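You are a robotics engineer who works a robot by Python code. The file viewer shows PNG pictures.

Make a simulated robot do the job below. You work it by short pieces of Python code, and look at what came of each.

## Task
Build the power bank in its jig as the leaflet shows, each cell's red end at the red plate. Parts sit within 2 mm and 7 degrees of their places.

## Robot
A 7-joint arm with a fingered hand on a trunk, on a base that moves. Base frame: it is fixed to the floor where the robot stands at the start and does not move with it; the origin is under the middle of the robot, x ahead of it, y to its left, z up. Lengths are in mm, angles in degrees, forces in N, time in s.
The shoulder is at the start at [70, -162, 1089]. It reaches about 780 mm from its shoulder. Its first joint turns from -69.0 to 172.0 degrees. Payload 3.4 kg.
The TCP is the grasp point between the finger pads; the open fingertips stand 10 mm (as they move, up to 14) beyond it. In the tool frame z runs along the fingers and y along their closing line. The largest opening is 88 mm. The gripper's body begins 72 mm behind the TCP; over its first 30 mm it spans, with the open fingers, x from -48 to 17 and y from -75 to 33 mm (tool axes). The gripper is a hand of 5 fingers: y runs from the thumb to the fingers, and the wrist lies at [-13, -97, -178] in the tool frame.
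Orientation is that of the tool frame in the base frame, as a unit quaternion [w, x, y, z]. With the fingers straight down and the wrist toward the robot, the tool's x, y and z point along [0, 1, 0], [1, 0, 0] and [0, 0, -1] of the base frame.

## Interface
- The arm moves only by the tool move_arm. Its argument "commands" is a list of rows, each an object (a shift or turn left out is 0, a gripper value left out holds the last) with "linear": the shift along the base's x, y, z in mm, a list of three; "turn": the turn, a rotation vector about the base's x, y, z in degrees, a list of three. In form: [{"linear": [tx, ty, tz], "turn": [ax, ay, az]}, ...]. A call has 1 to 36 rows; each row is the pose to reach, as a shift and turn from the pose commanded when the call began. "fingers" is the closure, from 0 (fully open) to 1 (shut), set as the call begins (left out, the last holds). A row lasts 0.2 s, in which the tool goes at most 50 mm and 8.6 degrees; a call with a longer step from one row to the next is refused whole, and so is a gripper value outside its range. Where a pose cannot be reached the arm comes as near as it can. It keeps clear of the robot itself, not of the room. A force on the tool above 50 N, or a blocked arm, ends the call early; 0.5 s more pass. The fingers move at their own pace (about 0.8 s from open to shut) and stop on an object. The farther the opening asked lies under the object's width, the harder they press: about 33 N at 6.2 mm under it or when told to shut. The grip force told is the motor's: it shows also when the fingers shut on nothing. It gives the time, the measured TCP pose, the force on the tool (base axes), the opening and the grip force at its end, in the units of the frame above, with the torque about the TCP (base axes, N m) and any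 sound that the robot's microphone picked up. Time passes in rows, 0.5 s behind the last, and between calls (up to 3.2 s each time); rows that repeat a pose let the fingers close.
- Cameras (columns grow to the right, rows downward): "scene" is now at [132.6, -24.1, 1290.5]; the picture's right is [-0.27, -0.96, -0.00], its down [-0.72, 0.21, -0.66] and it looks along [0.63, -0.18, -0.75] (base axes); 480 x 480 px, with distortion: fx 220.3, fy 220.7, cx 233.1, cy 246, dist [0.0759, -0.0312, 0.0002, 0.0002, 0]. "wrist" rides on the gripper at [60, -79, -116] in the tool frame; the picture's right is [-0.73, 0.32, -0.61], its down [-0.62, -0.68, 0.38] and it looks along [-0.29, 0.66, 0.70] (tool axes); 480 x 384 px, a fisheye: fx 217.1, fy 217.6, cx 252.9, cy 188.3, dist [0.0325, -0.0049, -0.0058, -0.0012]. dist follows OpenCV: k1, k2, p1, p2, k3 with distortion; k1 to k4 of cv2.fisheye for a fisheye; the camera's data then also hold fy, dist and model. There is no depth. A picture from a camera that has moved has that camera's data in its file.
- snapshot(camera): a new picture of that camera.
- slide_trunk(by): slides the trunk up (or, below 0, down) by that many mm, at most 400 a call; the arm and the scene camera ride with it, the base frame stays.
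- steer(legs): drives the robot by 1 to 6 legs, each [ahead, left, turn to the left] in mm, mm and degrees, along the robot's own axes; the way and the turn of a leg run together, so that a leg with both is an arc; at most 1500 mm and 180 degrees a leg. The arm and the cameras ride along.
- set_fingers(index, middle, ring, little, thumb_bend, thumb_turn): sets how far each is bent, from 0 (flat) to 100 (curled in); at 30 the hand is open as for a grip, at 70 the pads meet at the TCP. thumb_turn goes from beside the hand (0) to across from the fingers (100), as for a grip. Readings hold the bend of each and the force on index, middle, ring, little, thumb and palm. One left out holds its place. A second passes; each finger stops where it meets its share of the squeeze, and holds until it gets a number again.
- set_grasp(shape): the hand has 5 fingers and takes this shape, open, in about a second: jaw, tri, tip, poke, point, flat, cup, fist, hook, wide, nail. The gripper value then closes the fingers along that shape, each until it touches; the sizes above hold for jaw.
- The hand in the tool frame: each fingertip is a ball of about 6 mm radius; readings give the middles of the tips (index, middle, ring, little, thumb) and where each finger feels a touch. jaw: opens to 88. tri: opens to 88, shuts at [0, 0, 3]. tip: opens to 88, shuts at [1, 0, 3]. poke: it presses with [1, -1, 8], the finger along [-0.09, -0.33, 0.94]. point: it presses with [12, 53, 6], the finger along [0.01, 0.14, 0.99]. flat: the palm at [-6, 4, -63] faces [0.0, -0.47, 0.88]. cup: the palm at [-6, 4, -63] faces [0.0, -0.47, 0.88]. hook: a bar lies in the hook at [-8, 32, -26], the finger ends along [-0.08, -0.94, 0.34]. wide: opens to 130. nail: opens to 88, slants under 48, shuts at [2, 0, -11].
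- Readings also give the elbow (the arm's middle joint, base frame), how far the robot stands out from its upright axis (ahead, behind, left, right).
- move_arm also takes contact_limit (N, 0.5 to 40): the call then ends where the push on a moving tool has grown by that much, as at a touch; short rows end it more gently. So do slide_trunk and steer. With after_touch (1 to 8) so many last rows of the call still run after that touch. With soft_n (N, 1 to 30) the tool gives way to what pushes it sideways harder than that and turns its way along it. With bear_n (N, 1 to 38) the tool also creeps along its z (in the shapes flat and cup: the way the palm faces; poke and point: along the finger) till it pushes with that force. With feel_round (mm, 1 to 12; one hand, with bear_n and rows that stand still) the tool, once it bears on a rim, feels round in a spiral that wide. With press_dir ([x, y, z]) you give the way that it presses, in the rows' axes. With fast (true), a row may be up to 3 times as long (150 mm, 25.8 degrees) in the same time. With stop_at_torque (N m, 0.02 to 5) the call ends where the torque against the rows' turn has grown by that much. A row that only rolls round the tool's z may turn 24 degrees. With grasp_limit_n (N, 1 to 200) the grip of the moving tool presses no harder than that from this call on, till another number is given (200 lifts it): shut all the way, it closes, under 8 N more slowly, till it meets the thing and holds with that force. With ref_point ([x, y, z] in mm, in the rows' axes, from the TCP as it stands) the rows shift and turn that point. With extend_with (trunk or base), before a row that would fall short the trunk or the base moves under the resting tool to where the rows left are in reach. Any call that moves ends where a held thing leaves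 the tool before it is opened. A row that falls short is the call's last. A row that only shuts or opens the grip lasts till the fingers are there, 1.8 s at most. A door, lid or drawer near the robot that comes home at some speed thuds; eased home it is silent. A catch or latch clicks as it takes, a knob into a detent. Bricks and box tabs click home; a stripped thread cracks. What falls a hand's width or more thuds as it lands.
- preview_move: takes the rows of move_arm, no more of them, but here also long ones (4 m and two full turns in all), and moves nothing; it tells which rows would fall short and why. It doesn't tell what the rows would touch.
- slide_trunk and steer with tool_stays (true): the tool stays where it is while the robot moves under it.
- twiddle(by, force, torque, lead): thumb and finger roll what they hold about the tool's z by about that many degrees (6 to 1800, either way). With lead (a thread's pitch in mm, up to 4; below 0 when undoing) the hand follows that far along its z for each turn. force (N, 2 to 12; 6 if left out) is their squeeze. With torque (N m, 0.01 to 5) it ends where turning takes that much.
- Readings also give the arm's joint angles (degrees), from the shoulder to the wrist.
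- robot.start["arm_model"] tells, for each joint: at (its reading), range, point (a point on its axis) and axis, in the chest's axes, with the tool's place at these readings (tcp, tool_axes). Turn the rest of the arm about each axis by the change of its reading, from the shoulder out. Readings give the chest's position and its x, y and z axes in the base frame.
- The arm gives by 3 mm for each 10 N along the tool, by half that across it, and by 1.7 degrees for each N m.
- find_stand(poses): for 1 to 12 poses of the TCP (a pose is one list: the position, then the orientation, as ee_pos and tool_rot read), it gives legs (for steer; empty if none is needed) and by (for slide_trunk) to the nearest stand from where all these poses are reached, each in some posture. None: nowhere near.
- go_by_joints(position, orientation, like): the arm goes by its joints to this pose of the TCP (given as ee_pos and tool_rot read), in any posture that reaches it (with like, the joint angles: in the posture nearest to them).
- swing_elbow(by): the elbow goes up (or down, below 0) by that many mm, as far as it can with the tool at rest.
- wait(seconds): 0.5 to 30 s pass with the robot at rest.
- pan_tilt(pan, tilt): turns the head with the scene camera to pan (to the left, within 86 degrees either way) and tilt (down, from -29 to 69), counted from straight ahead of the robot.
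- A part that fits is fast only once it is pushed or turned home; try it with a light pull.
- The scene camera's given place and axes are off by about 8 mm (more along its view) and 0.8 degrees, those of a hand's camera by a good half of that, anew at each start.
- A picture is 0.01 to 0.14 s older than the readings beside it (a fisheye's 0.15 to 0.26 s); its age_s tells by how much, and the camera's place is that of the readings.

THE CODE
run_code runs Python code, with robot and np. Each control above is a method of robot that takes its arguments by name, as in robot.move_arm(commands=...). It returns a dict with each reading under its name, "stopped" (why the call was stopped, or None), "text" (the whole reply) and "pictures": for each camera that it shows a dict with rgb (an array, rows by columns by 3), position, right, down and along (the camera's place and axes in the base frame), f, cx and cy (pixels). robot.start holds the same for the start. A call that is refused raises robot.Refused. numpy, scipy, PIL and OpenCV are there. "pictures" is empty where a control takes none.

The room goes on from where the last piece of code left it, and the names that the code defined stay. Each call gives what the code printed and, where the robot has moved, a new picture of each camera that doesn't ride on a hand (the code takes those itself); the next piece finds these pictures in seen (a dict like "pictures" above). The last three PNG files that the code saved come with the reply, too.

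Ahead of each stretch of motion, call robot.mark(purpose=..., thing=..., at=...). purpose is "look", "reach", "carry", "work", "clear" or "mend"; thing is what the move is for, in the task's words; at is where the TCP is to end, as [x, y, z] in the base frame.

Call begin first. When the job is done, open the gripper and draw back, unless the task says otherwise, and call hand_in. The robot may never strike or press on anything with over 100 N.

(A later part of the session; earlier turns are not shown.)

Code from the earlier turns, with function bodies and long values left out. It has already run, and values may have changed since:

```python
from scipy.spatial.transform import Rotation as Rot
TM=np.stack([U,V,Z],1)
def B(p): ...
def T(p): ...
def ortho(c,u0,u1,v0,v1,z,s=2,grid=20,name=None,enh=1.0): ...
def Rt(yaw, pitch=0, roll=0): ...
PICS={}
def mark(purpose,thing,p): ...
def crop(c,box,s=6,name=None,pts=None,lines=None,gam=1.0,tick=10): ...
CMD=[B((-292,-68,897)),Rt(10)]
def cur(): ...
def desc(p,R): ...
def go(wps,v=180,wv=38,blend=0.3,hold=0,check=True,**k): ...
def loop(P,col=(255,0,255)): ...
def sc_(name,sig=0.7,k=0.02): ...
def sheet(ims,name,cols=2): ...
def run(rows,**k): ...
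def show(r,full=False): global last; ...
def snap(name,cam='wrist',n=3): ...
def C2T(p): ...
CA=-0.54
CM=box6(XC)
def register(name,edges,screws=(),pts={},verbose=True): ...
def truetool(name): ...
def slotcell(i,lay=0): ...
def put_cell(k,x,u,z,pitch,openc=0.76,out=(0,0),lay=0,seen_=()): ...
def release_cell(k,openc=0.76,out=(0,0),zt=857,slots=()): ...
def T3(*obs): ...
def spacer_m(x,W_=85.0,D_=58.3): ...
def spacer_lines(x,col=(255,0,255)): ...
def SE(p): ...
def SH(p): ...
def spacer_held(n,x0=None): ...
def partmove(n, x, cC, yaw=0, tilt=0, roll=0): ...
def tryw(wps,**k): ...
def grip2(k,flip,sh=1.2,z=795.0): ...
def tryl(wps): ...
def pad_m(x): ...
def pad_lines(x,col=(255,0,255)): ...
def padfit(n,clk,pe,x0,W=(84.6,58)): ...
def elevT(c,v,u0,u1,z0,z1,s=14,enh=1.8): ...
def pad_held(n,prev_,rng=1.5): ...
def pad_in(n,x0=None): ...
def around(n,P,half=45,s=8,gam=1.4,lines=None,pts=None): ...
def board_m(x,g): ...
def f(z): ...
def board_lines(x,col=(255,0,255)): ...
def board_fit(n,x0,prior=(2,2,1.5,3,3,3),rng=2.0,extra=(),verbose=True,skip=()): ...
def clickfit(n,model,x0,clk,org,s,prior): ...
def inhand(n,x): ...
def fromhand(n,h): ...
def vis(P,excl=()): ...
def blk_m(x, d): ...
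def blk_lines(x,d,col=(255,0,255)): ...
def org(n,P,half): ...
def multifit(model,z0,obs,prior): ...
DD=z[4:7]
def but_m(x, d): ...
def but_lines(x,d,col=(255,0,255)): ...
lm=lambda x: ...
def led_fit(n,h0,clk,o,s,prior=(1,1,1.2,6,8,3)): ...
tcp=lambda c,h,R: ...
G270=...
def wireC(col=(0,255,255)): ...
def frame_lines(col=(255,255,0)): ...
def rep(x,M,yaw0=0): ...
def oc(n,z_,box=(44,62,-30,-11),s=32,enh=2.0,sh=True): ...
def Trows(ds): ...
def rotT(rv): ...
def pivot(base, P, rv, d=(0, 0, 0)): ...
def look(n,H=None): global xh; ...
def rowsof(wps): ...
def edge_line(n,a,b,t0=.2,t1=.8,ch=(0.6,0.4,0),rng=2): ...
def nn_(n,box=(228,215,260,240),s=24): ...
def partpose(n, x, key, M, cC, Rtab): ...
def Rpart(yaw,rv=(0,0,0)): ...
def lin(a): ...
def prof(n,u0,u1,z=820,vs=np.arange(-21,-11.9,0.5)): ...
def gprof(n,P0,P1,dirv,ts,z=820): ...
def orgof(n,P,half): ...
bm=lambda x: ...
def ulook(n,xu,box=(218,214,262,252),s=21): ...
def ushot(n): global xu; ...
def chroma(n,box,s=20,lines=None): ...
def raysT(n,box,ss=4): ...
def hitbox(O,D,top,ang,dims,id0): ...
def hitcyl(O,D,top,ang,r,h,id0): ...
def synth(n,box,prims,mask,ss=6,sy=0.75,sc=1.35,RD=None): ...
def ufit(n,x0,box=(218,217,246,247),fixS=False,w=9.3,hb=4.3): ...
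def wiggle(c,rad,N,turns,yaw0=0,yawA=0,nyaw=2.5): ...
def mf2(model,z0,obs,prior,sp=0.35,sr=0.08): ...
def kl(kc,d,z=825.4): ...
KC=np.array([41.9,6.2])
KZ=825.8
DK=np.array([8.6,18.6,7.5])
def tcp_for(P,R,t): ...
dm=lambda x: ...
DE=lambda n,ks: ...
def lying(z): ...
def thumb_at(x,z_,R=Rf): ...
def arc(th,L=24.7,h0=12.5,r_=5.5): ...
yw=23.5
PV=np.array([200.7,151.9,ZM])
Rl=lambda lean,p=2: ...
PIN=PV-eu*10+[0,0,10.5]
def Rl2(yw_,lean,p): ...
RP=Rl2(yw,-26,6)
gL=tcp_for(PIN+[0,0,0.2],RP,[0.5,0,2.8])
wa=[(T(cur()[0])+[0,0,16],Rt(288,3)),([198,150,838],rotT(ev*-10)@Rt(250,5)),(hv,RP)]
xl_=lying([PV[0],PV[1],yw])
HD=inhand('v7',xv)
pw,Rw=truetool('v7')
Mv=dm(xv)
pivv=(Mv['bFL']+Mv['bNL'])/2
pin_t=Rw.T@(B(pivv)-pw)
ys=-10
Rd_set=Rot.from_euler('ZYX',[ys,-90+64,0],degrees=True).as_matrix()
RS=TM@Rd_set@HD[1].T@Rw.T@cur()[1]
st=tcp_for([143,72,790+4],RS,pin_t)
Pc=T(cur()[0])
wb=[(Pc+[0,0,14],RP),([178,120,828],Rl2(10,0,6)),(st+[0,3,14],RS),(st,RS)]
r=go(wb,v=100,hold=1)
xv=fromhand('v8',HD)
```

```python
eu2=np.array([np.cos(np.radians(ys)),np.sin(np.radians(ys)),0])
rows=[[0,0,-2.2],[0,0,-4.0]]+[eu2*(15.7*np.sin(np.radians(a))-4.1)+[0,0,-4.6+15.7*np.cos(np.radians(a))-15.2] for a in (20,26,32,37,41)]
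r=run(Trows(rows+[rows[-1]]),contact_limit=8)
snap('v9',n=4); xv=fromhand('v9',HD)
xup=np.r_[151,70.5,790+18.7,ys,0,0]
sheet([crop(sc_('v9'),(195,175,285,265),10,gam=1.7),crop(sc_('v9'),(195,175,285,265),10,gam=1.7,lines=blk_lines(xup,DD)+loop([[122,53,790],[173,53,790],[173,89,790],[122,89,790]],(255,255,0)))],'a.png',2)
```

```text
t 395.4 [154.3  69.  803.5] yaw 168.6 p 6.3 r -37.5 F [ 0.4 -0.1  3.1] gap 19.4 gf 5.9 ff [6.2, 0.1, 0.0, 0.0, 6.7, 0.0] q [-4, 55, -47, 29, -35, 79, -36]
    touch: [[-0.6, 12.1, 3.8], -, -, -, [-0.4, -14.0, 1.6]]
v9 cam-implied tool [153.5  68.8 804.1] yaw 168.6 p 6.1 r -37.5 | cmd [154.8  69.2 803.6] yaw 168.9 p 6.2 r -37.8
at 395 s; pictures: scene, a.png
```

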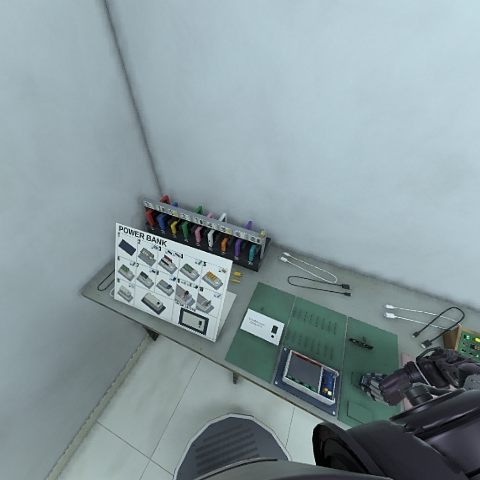

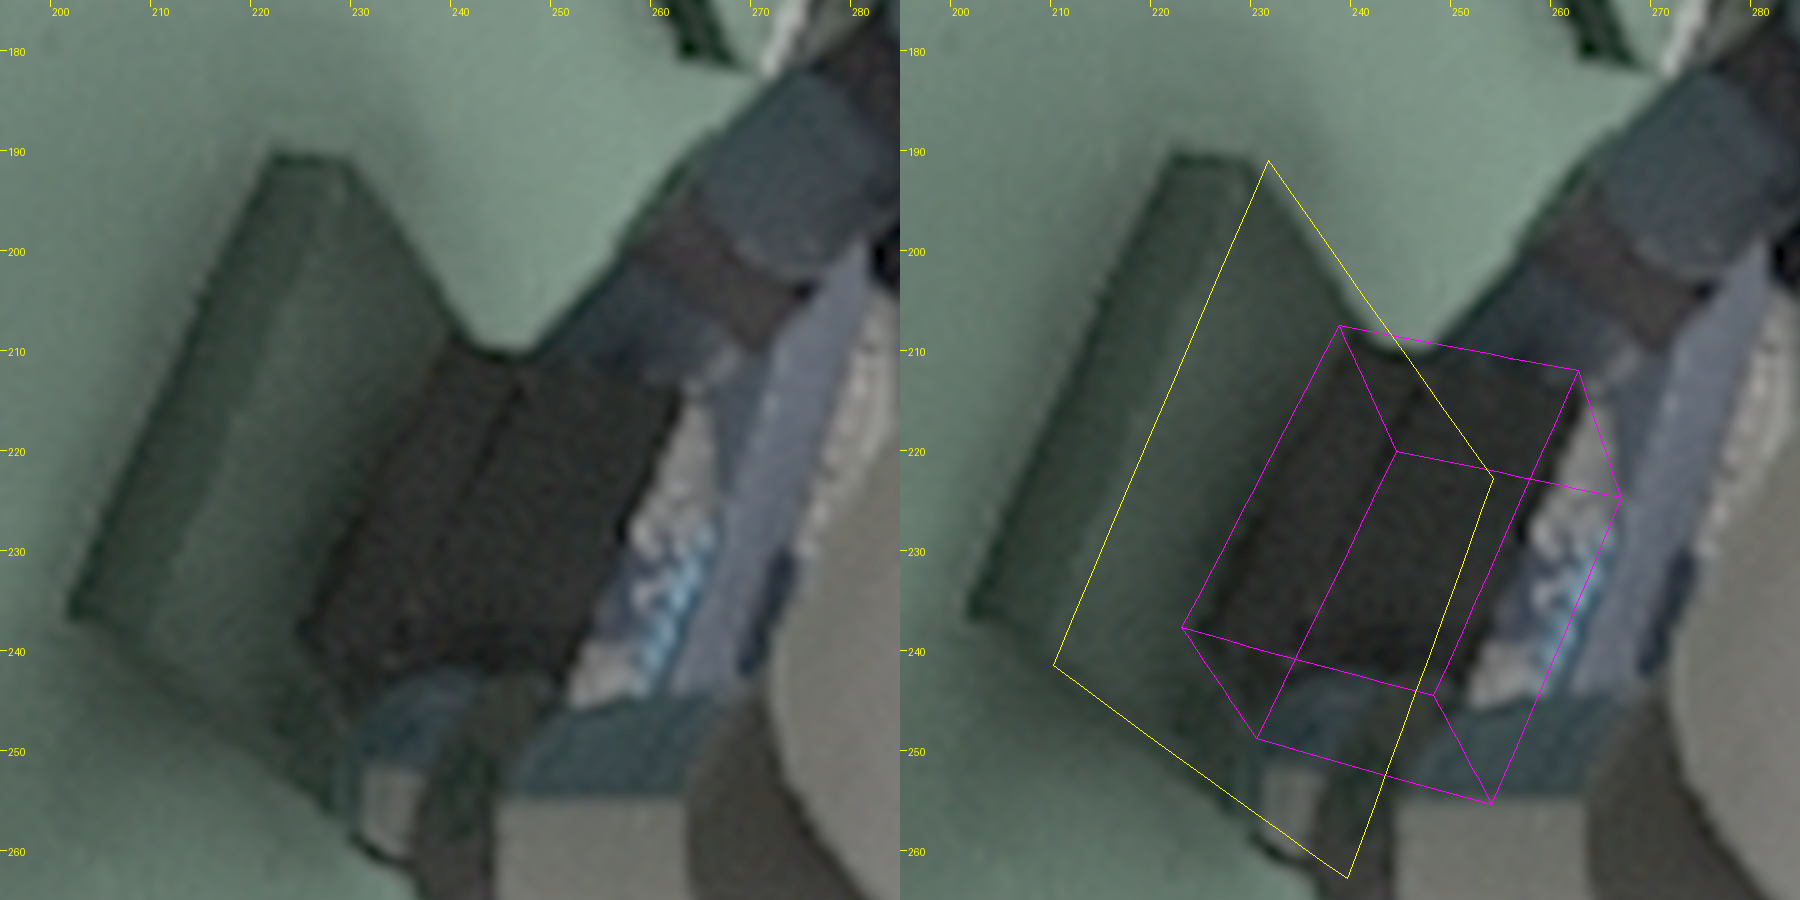

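```python
Pc=T(cur()[0]); Rs_=cur()[1]
r=run(Trows([[0,0,0.4],[0,0,0.8],[0,0,1.2]]),fingers=0.57,grasp_limit_n=200)
xD2=np.r_[150,70.5,808.7,ys,0,0]; RD_=Rt(270+ys,10); gD=tcp_for(xD2[:3]-[0,0,2.4],RD_,[0.3,0,3.0])
wc=[(Pc+[2,0,24],Rs_),([152,70,838],Rt(215,8,-15)),(gD+[0,0,19],RD_)]
print(tryw(wc,wv=42))
mark('reach','display',gD)
r=go(wc,wv=42,hold=1)
snap('v10',n=4); print(last['fingertips'])
sheet([around('v10',xD2[:3]-[0,0,6],36,13,gam=1.6),around('v10',xD2[:3]-[0,0,6],36,13,gam=1.6,lines=blk_lines(xD2,DD))],'a.png',2); print(orgof('v10',xD2[:3]-[0,0,6],36))
```

```text
t 397.1 [155.6  69.7 804.6] yaw 168.7 p 6.2 r -37.4 F [-0.4 -0.1 -0.2] gap 37.2 gf 0.0 ff [0.1, 0.0, 0.0, 0.1, 0.1, 0.1] q [-5, 56, -47, 31, -35, 78, -36]
(13, 'every row is in reach')
t 401.1 [152.8  70.3 828.2] yaw -100.1 p 10.7 r 0.3 F [0.6 0.8 0.2] gap 37.3 gf 0.0 ff [0.0, 0.0, 0.0, 0.0, 0.1, 0.0] q [6, 74, -70, 97, -132, 61, 2]
v10 cam-implied tool [151.3  69.9 827.8] yaw -100.3 p 10.5 r 0.3 | cmd [150.5  70.1 828.3] yaw -100.0 p 10.0 r -0.0
[[-0.5, 24.8, 4.1], [-6.9, -3.4, -39.6], [-20.8, -6.5, -46.2], [-30.6, -6.6, -52.3], [0.1, -25.7, 3.7]]
[196 198]
at 401 s; pictures: scene, a.png
```

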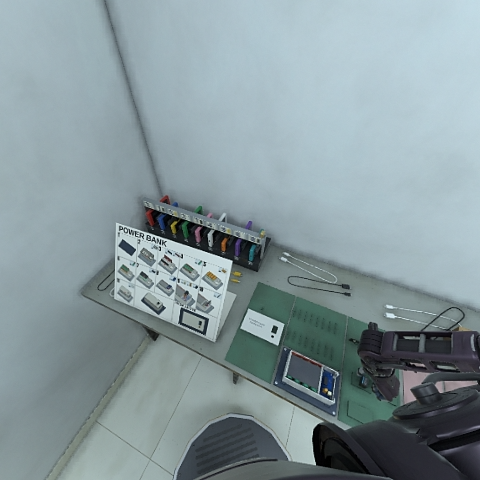

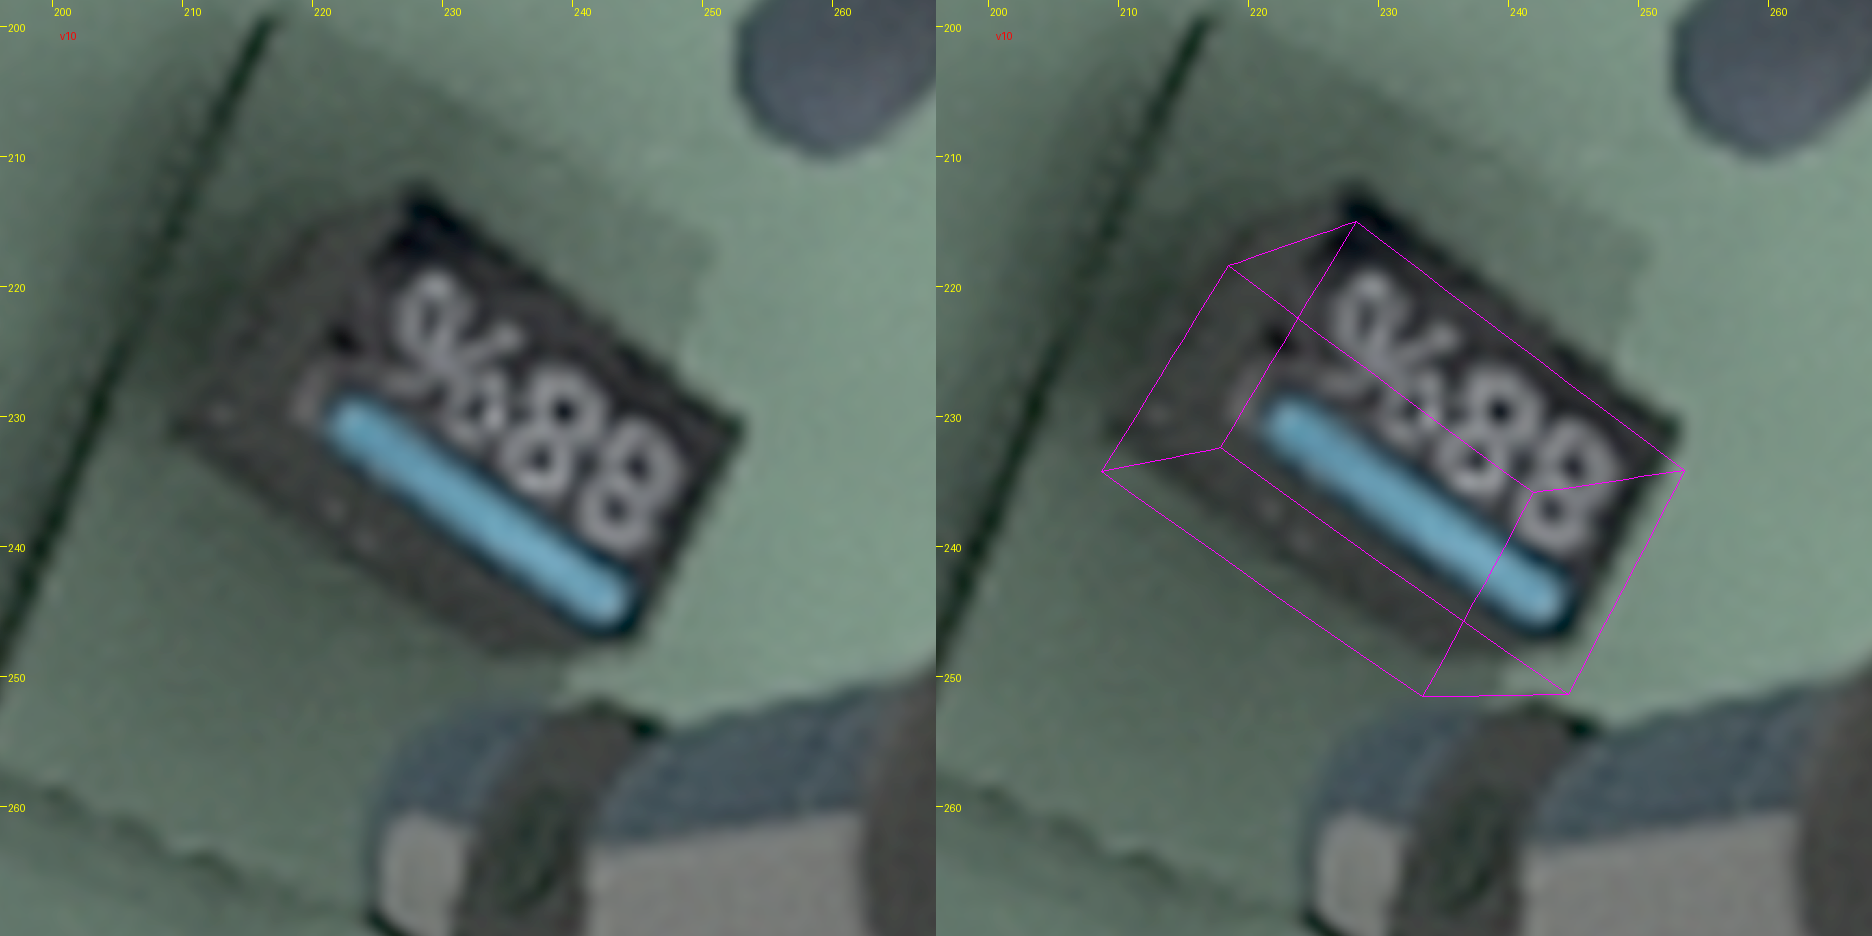

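```python
DD=np.array([15.65,25.55,18.7])
ck={'FR':(415,183),'NR':(748,425),'NL':(638,645),'bFL':(170,428),'bNL':(500,657)}
ob={'v10':{k:np.array([196,198])+np.array(q)/13 for k,q in ck.items()},'v9':{k:np.array([195,175])+np.array(q)/10 for k,q in {'bFR':(297,630),'NR':(686,392),'bNR':(457,333)}.items()}}
z=mf2(lambda z:dm(np.r_[z,0,0]),xD2[:4],ob,(4,4,3,5),sp=0.8,sr=0.13)
x1=clickfit('v10',dm,np.r_[z[:2],808.7,z[3],0,0],ck,(196,198),13,(3,3,.01,3,.01,.01))
RD_=Rt(270+x1[3],10); pw,Rw=truetool('v10'); g2=tcp_for(x1[:3]-[0,0,3.2],RD_,[0.3,-0.3,2.9]); g2c=T(CMD[0])+(g2-T(pw)); print(g2,g2c)
r=go([(g2c+[0,0,8],RD_)],v=60)
r=go([(g2c,RD_)],v=22,contact_limit=2,fingers=0.66)
snap('v11',n=4); print(last['fingertips'])
sheet([crop(sc_('v11'),(210,190,280,260),13,gam=1.6),crop(sc_('v11'),(210,190,280,260),13,gam=1.6,lines=blk_lines(x1,DD))],'a.png',2)
```

```text
[151.02  70.86 809.11  -9.29] rms 1.0
clickfit [152.48  71.24 808.7   -8.78  -0.    -0.  ] max res px 0.61
[153.22116052  70.82609645 808.30382487] [151.65604202  70.84566623 808.52902093]
t 402.0 [152.   71.3 817.1] yaw -98.9 p 10.5 r 0.3 F [-0.  -0.2 -0.1] gap 37.3 gf 0.1 ff [0.0, 0.0, 0.0, 0.0, 0.0, 0.0] q [5, 72, -70, 94, -132, 60, 0]
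t 403.1 [151.7  72.1 807.8] yaw -98.9 p 10.5 r 0.3 F [-0.1  0.2  0.1] gap 26.1 gf 0.1 ff [0.1, 0.0, 0.1, 0.1, 0.0, 0.0] q [6, 70, -70, 92, -133, 60, 0]
v11 cam-implied tool [151.5  70.1 808.5] yaw -99.0 p 10.5 r 0.4 | cmd [151.7  70.8 808.5] yaw -98.8 p 10.0 r -0.0
[[-0.4, 20.3, 3.5], [-7.2, -3.1, -39.4], [-20.8, -6.5, -46.2], [-30.5, -6.7, -50.5], [-0.1, -21.2, 2.6]]
at 403 s; pictures: scene, a.png
```

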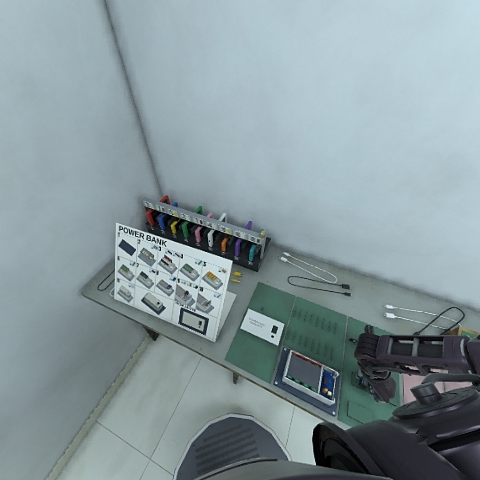

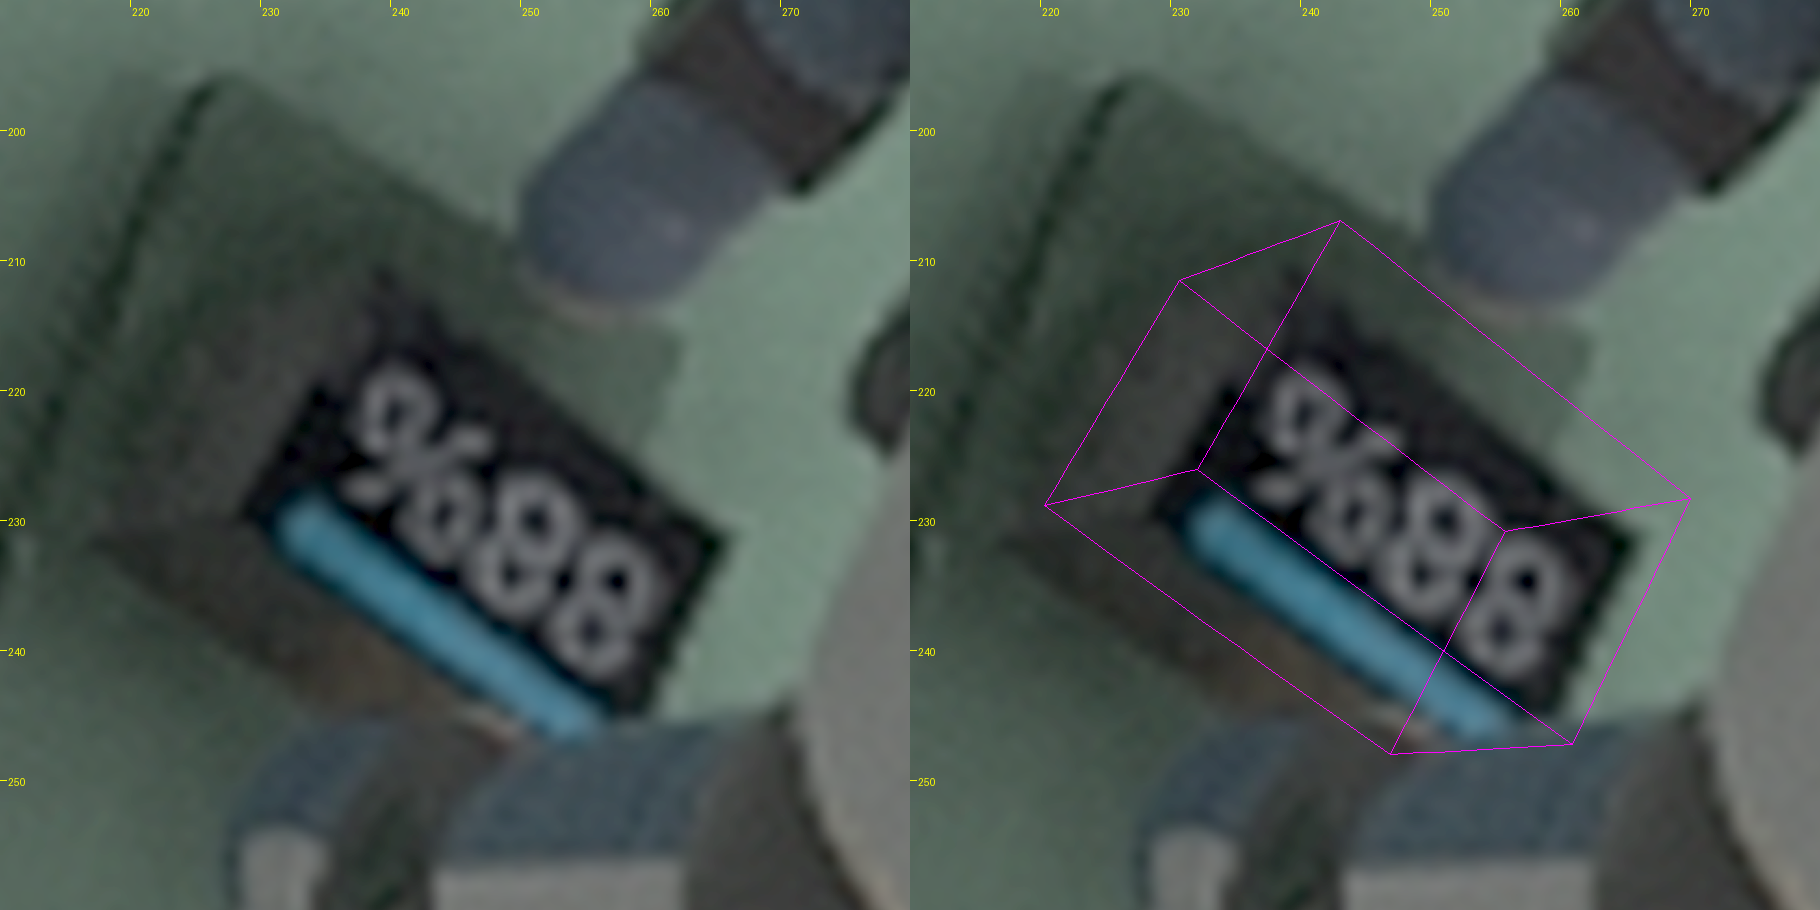

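```python
snap('v12',n=4)
sheet([ortho(sc_(n),115,185,40,100,790,s=9,grid=10,enh=1.6) for n in ('v10','v11','v12')]+[ortho(sc_(n),115,185,40,100,808.7,s=9,grid=10,enh=1.6) for n in ('v10','v11','v12')],'a.png',3)
for n in ('v10','v11','v12'): print(desc(*truetool(n)),T(PICS[n]['position']).round(1))
```

```text
v12 cam-implied tool [151.5  70.1 808.5] yaw -99.0 p 10.5 r 0.4 | cmd [151.7  70.8 808.5] yaw -98.8 p 10.0 r -0.0
[152.   70.1 828. ] yaw -100.2 p 10.6 r 0.3 [107.1 138.3 956.9]
[151.6  71.2 808.2] yaw -98.9 p 10.5 r 0.3 [104.9 138.6 936.9]
[151.6  71.2 808.2] yaw -98.9 p 10.5 r 0.3 [104.9 138.6 936.9]
at 403 s; pictures: a.png
```

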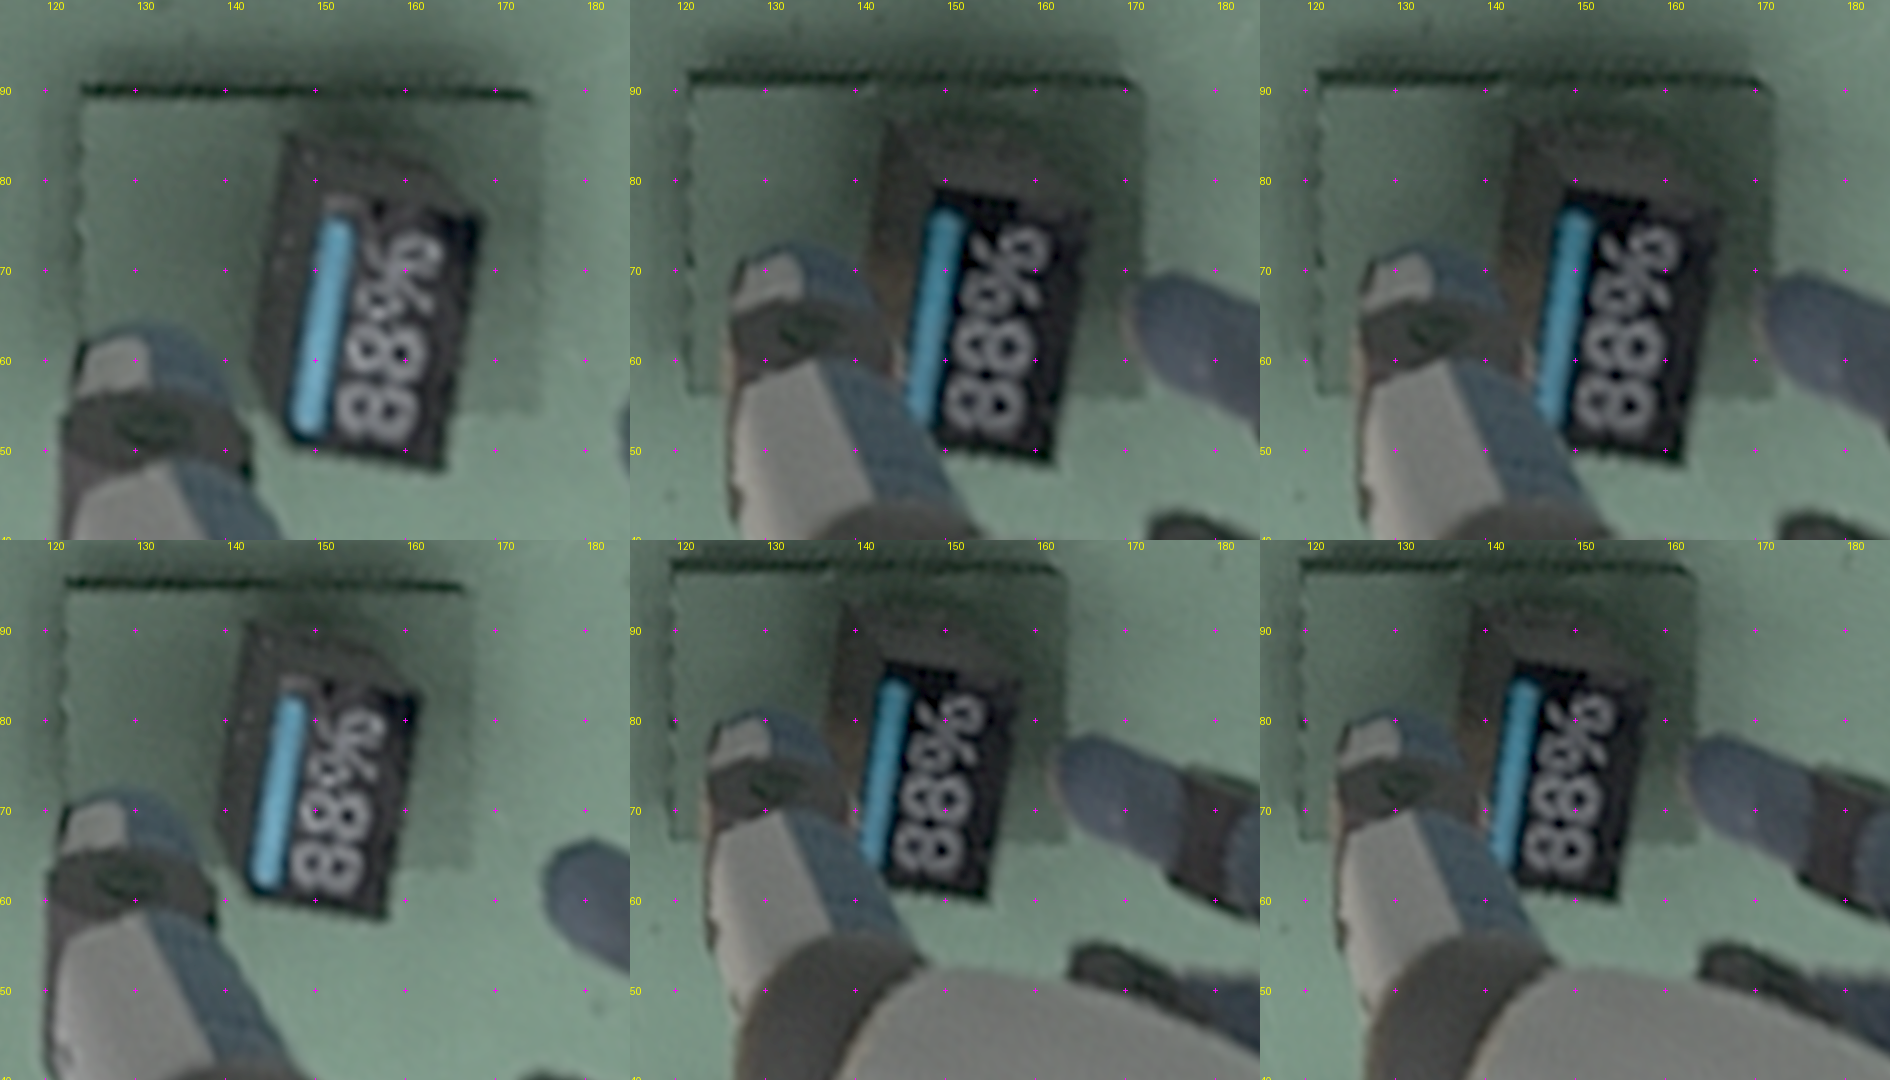

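```python
x1=clickfit('v12',dm,x1,{'FR':(378,268),'NR':(733,537),'bFL':(90,542),'FL':(242,512)},(210,190),13,(4,4,.01,3,.01,.01))
pw,Rw=truetool('v12'); g2=tcp_for(x1[:3]-[0,0,3.2],RD_,[0.1,-0.3,2.9]); d=g2-T(pw); print(d.round(2))
d[2]=0; d*=0.85
mark('reach','display',T(cur()[0])+d)
r=run(Trows([d*0.6,d,d]))
r=run(Trows([[0,0,0]]*3),fingers=1.0,grasp_limit_n=7)
snap('v13',n=4); print(last['fingertips'])
sheet([crop(sc_('v13'),(210,190,280,260),13,gam=1.6),crop(sc_('v13'),(210,190,280,260),13,gam=1.6,lines=blk_lines(x1,DD))],'a.png',2)
```

```text
clickfit [149.25  72.94 808.7   -8.54  -0.    -0.  ] max res px 0.63
[-1.61  1.54  0.15]
t 403.9 [149.9  72.3 808.1] yaw -98.9 p 10.5 r 0.3 F [-0.2  0.   0.1] gap 27.0 gf 0.1 ff [0.0, 0.1, 0.0, 0.0, 0.1, 0.0] q [6, 70, -70, 92, -133, 60, 0]
t 405.9 [150.1  72.3 807.7] yaw -98.9 p 10.5 r 0.3 F [-0.2 -0.2  0.6] gap 12.3 gf 6.9 ff [7.2, 0.1, 0.0, 0.1, 7.2, 0.1] q [6, 70, -70, 92, -133, 60, 0]
    mean force: [-0.03, -0.07, 0.24]
    touch: [[0.6, 9.4, 2.8], -, -, -, [0.5, -6.5, 1.6]]
v13 cam-implied tool [150.7  70.1 807.5] yaw -98.9 p 10.6 r 0.3 | cmd [150.3  72.2 808.5] yaw -98.8 p 10.0 r -0.0
[[1.0, 12.7, 3.3], [-6.8, -2.0, -46.9], [-21.2, -5.4, -52.4], [-29.5, -6.3, -57.2], [0.2, -10.8, 2.3]]
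at 406 s; pictures: scene, a.png
```

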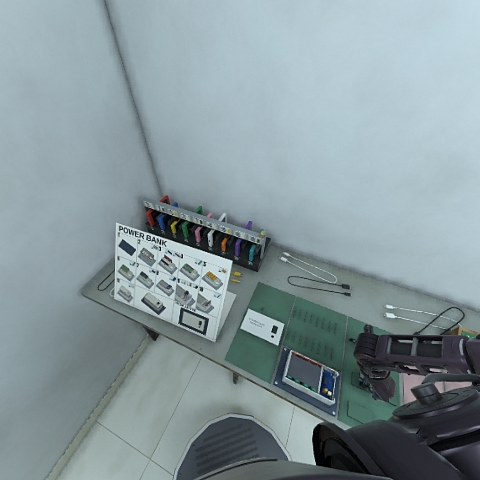

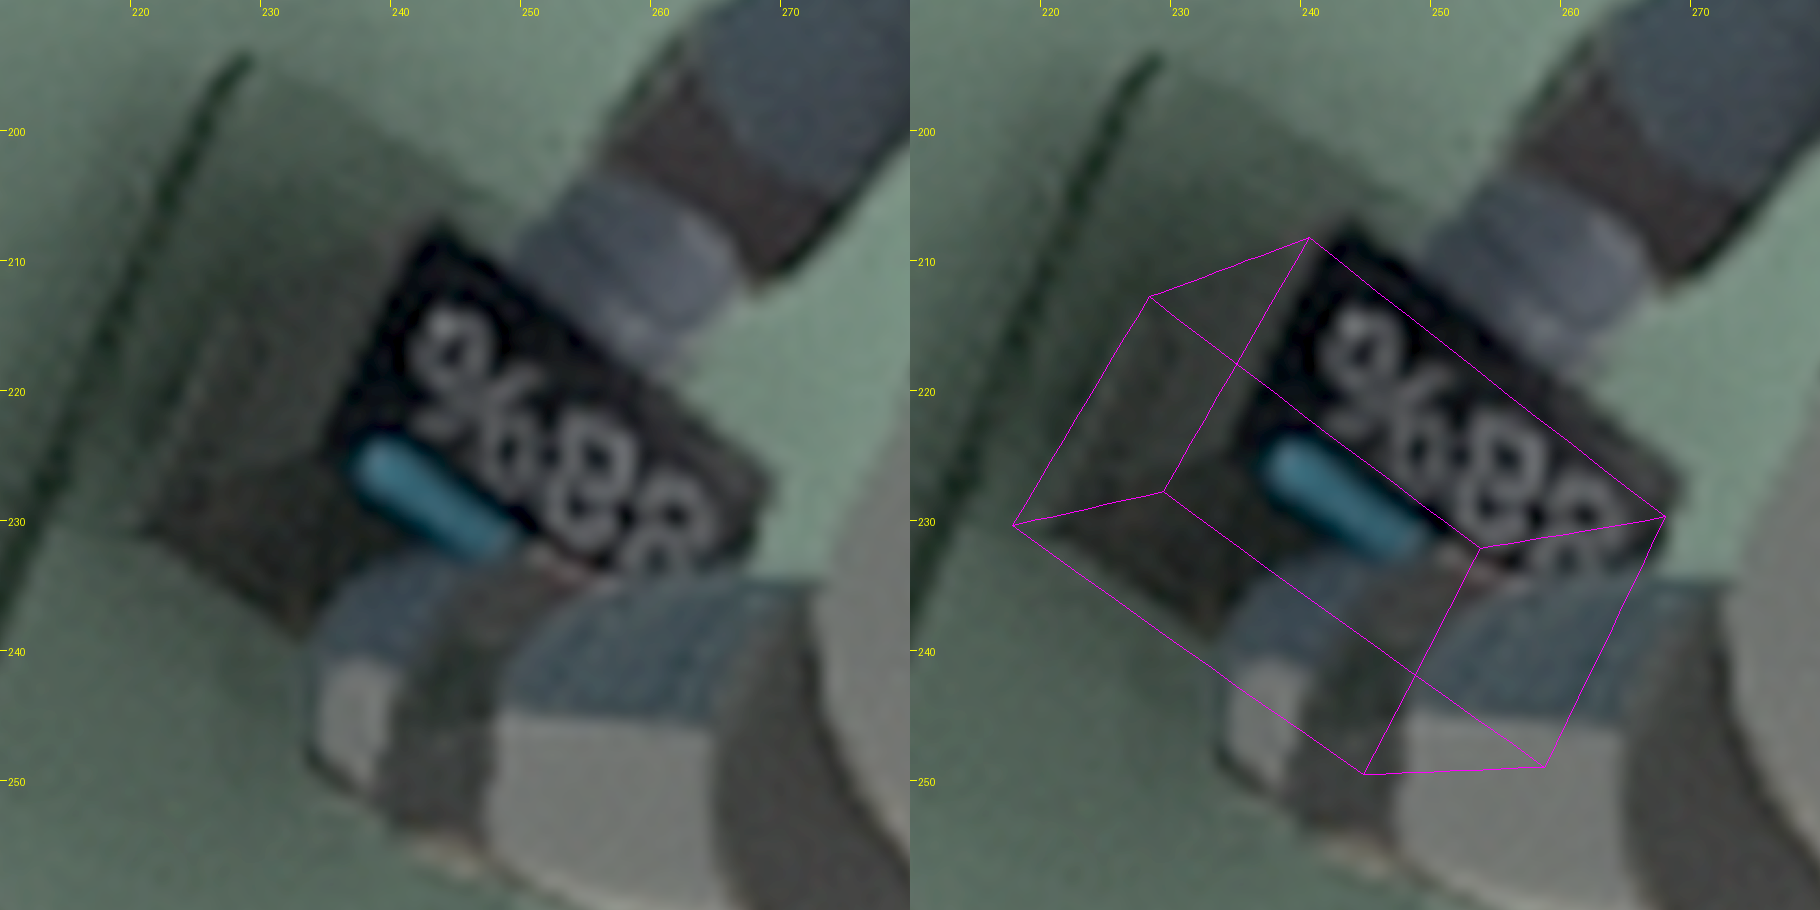

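```python
xv=clickfit('v13',dm,x1+[1.5,0,1,0,8,0],{'FR':(437,218),'NR':(776,478),'bFL':(138,530),'FL':(318,445),'bFR':(262,268)},(210,190),13,(3,3,1,4,10,4))
M=dm(xv); print({k:M[k].round(1) for k in ('bFL','bFR','bNL','bNR')})
HD=inhand('v13',xv); pw,Rw=truetool('v13'); print(HD[0].round(2),'\n',HD[1].round(2))
Rp=Rot.from_euler('ZYX',xv[3:6],degrees=True).as_matrix()
for t in (last['fingertips'][0],last['fingertips'][4]): print('tip in display',(Rp.T@(T(pw+Rw@np.array(t))-xv[:3])).round(1))
sheet([crop(sc_('v13'),(210,190,280,260),13,gam=2),crop(sc_('v13'),(210,190,280,260),13,gam=2,lines=blk_lines(xv,DD))],'a.png',2)
```

```text
clickfit [152.11  71.33 809.1   -7.22   5.02   1.83] max res px 1.32
{'bFL': array([144.5,  85.8, 791.6]), 'bFR': array([159.9,  83.8, 790.2]), 'bNL': array([141.2,  60.4, 790.8]), 'bNR': array([156.7,  58.5, 789.4])}
[ 0.22  1.46 -1.73] 
 [[ 0.03  1.   -0.02]
 [ 0.99 -0.03 -0.1 ]
 [-0.1  -0.02 -1.  ]]
tip in display [10.7  0.3 -6.1]
tip in display [-12.6   0.3  -2.8]
at 406 s; pictures: a.png
```

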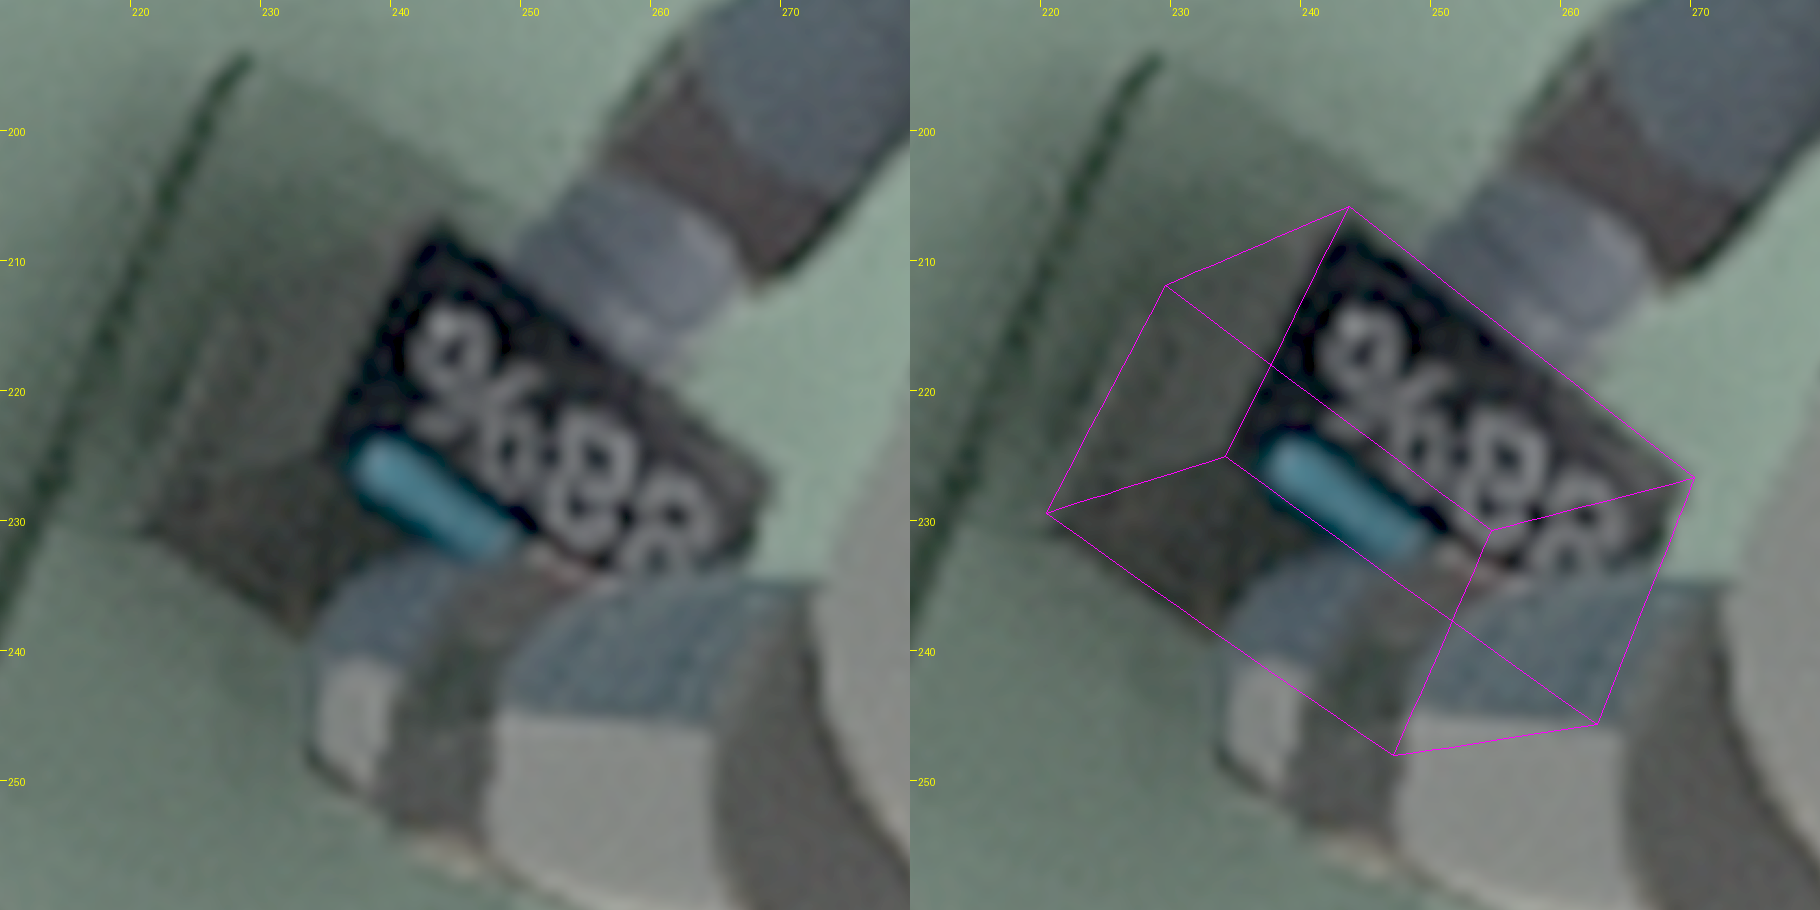

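```python
snap('v14',n=12)
def stretch(n,box,s,lo,hi,lines=None,ch=None,tick=5):
    c=dict(sc_(n)); raw=PICS[n]['raw']; g=raw if ch is None else np.dstack([raw@np.array(ch,float)]*3); c['rgb']=np.clip((g-lo)/(hi-lo)*255,0,255).astype(np.uint8)
    return crop(c,box,s,tick=tick,lines=lines)
sheet([stretch('v14',(215,200,275,250),16,0,70),stretch('v14',(215,200,275,250),16,-12,22,ch=[-.5,1,-.5])],'a.png',2)
```

```text
v14 cam-implied tool [150.7  70.1 807.5] yaw -98.9 p 10.6 r 0.3 | cmd [150.3  72.2 808.5] yaw -98.8 p 10.0 r -0.0
at 406 s; pictures: a.png
```

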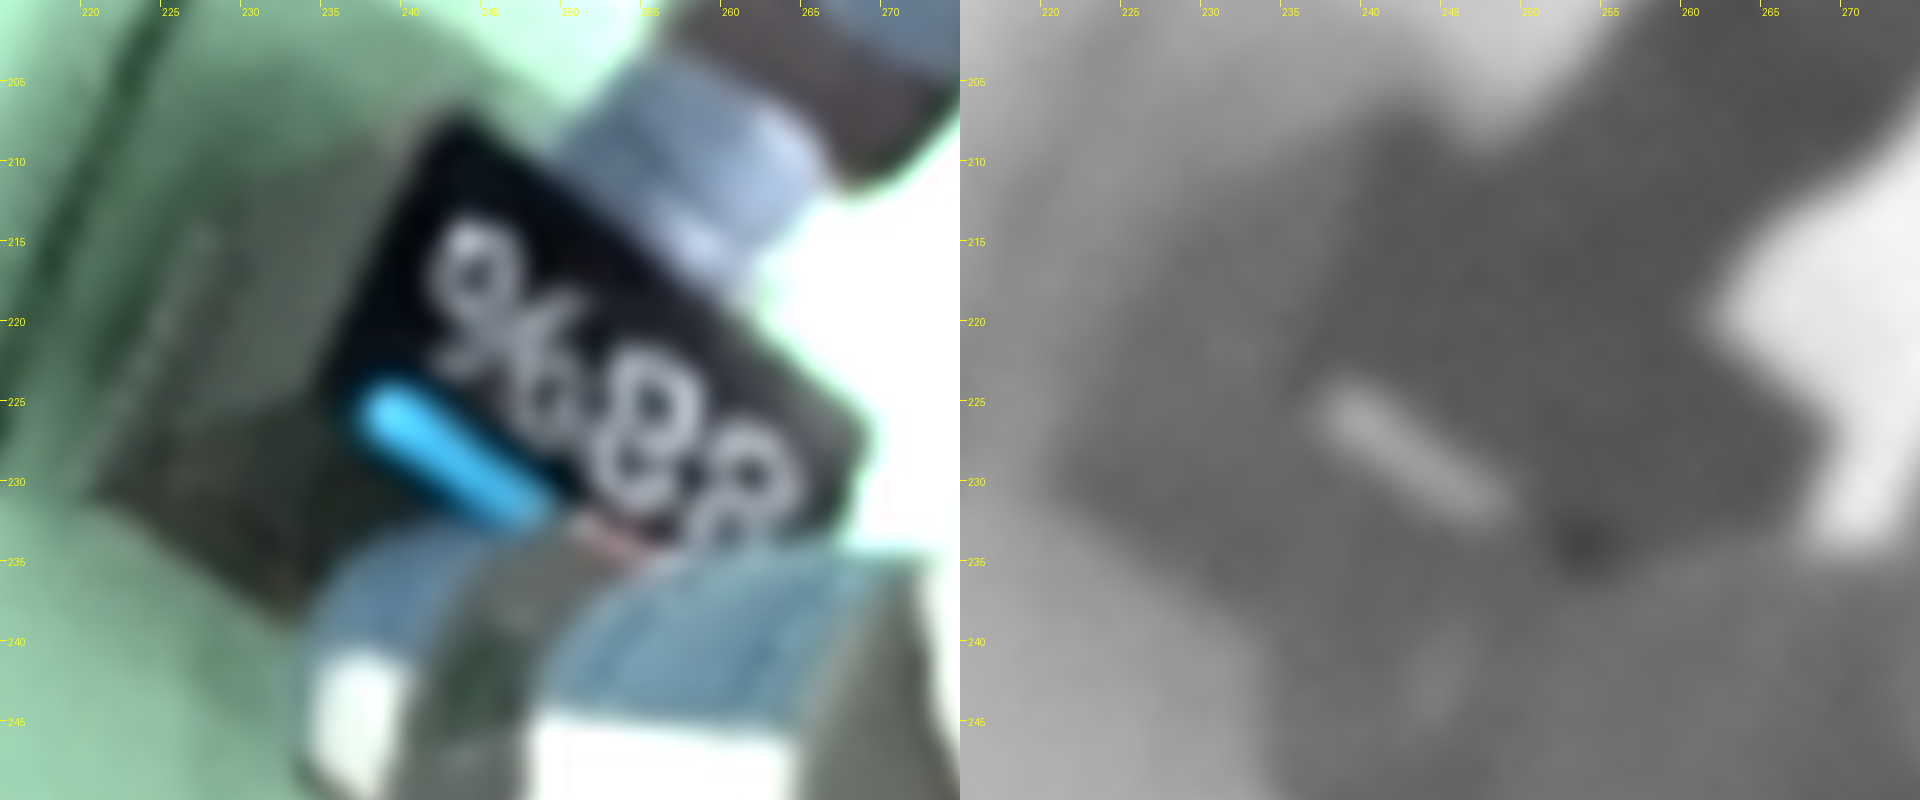

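```python
xv=clickfit('v14',dm,xv,{'FR':(452,102),'NR':(884,430),'FL':(310,397),'bFL':(80,497),'bFR':(222,180)},(215,200),16,(3,3,0.7,5,20,8))
M=dm(xv); print({k:M[k].round(1) for k in ('bFL','bFR','bNL','bNR')})
HD=inhand('v14',xv); pw,Rw=truetool('v14'); print(HD[0].round(2),'\n',HD[1].round(2))
Rp=Rot.from_euler('ZYX',xv[3:6],degrees=True).as_matrix()
for t in (last['fingertips'][0],last['fingertips'][4]): print('tip in display',(Rp.T@(T(pw+Rw@np.array(t))-xv[:3])).round(1))
stretch('v14',(215,200,275,250),16,0,70,lines=blk_lines(xv,DD)).save('a.png')
```

```text
clickfit [151.92  71.55 809.37  -6.45   6.09   2.41] max res px 1.07
{'bFL': array([143.8,  86.1, 792.2]), 'bFR': array([159.3,  84.4, 790.5]), 'bNL': array([140.8,  60.8, 791.1]), 'bNR': array([156.3,  59. , 789.4])}
[ 0.4   1.2  -1.96] 
 [[ 0.04  1.   -0.03]
 [ 1.   -0.04 -0.08]
 [-0.08 -0.03 -1.  ]]
tip in display [11.1 -0.1 -6.1]
tip in display [-12.3   0.2  -3.3]
at 406 s; pictures: a.png
```

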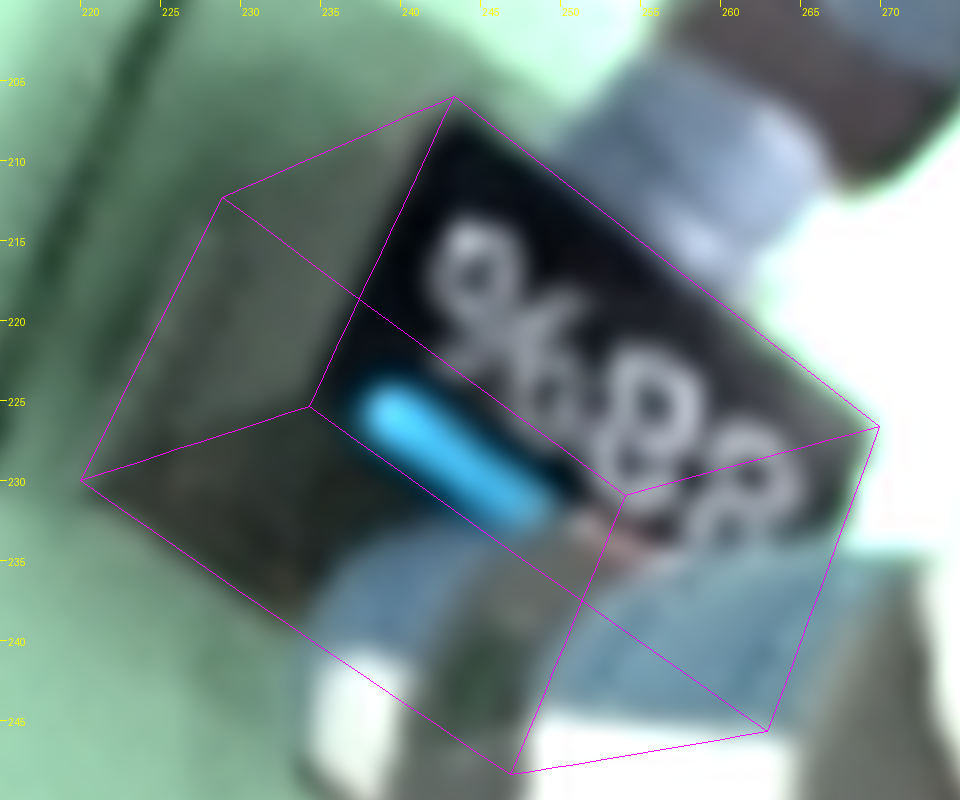

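```python
xv=clickfit('v14',dm,np.r_[xv[:3],-7.5,7,0],{'FR':(452,102),'NR':(884,430),'FL':(310,397),'bFL':(80,497),'bFR':(222,180)},(215,200),16,(3,3,0.7,2,20,1)); HD=inhand('v14',xv)
Rk=Rot.from_euler('ZYX',[CA,7.5,0],degrees=True).as_matrix()
p1,R1=partpose('v14',xv,'b',dm(xv),[KC[0]+1.0,KC[1],835.5],Rk); print(desc(B(p1),R1))
Pc=T(cur()[0]); wps=[(Pc+[0,0,20],cur()[1]),([125,55,868],R1),(p1+[8,3,20],R1),(p1,R1)]
print(tryw(wps,v=130),tryl(wps+[(p1-[0,0,16],R1)]))
mark('carry','display',p1-[0,0,12])
r=go(wps,v=130,hold=1)
def dlook(n,xv,box=(205,195,275,260),s=13.5):
    ls=blk_lines(xv,DD)+[(a,b,(0,255,255)) for a,b,_ in blk_lines(np.r_[C2T([*KC,KZ]),CA,0,0],DK)]
    sheet([crop(sc_(n),box,s,gam=2,tick=5),crop(sc_(n),box,s,gam=2,tick=5,lines=ls)],'a.png',2)
def dshot(n):
    global xv
    snap(n,n=8); register(n,G270,('sFR',)); xv=fromhand(n,HD); rep(xv,dm(xv)); dlook(n,xv)
dshot('v15')
crop(sc_('v15'),(60,100,360,384),5,gam=1.2,tick=20,lines=[(CM[e[0]],CM[e[1]],(255,0,255)) for e in G270]).save('b.png')
```

```text
clickfit [151.87  71.74 809.59  -6.89   6.08   1.19] max res px 1.27
[ 46.   20.1 853. ] yaw -92.3 p 11.4 r -1.2
(7, 'every row is in reach') every row is in reach
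t 408.4 [ 46.5  18.7 854.4] yaw -92.3 p 11.9 r -0.6 F [-0.4 -0.4  0.5] gap 11.5 gf 6.9 ff [6.9, 0.1, 0.0, 0.1, 6.9, 0.0] q [16, 67, -76, 114, -138, 80, 12]
    touch: [[0.9, 9.1, 2.9], -, -, -, [0.9, -7.0, 1.7]]
v15 cam-implied tool [ 46.   18.9 855.1] yaw -92.5 p 11.7 r -0.6 | cmd [ 46.   20.1 853. ] yaw -92.3 p 11.4 r -1.2
v15 reg [-0.71  0.12  0.97  0.03 -0.02 -0.14] ['sFR'] n 52 rms 0.19 tool [ 46.3  19.  853.4] yaw -92.5 p 11.7 r -0.6
top [ 45.61   5.83 855.25] bottom [ 43.24   5.94 836.7 ] ang [-0.1  7.3  0.3]
at 408 s; pictures: scene, a.png, b.png
```

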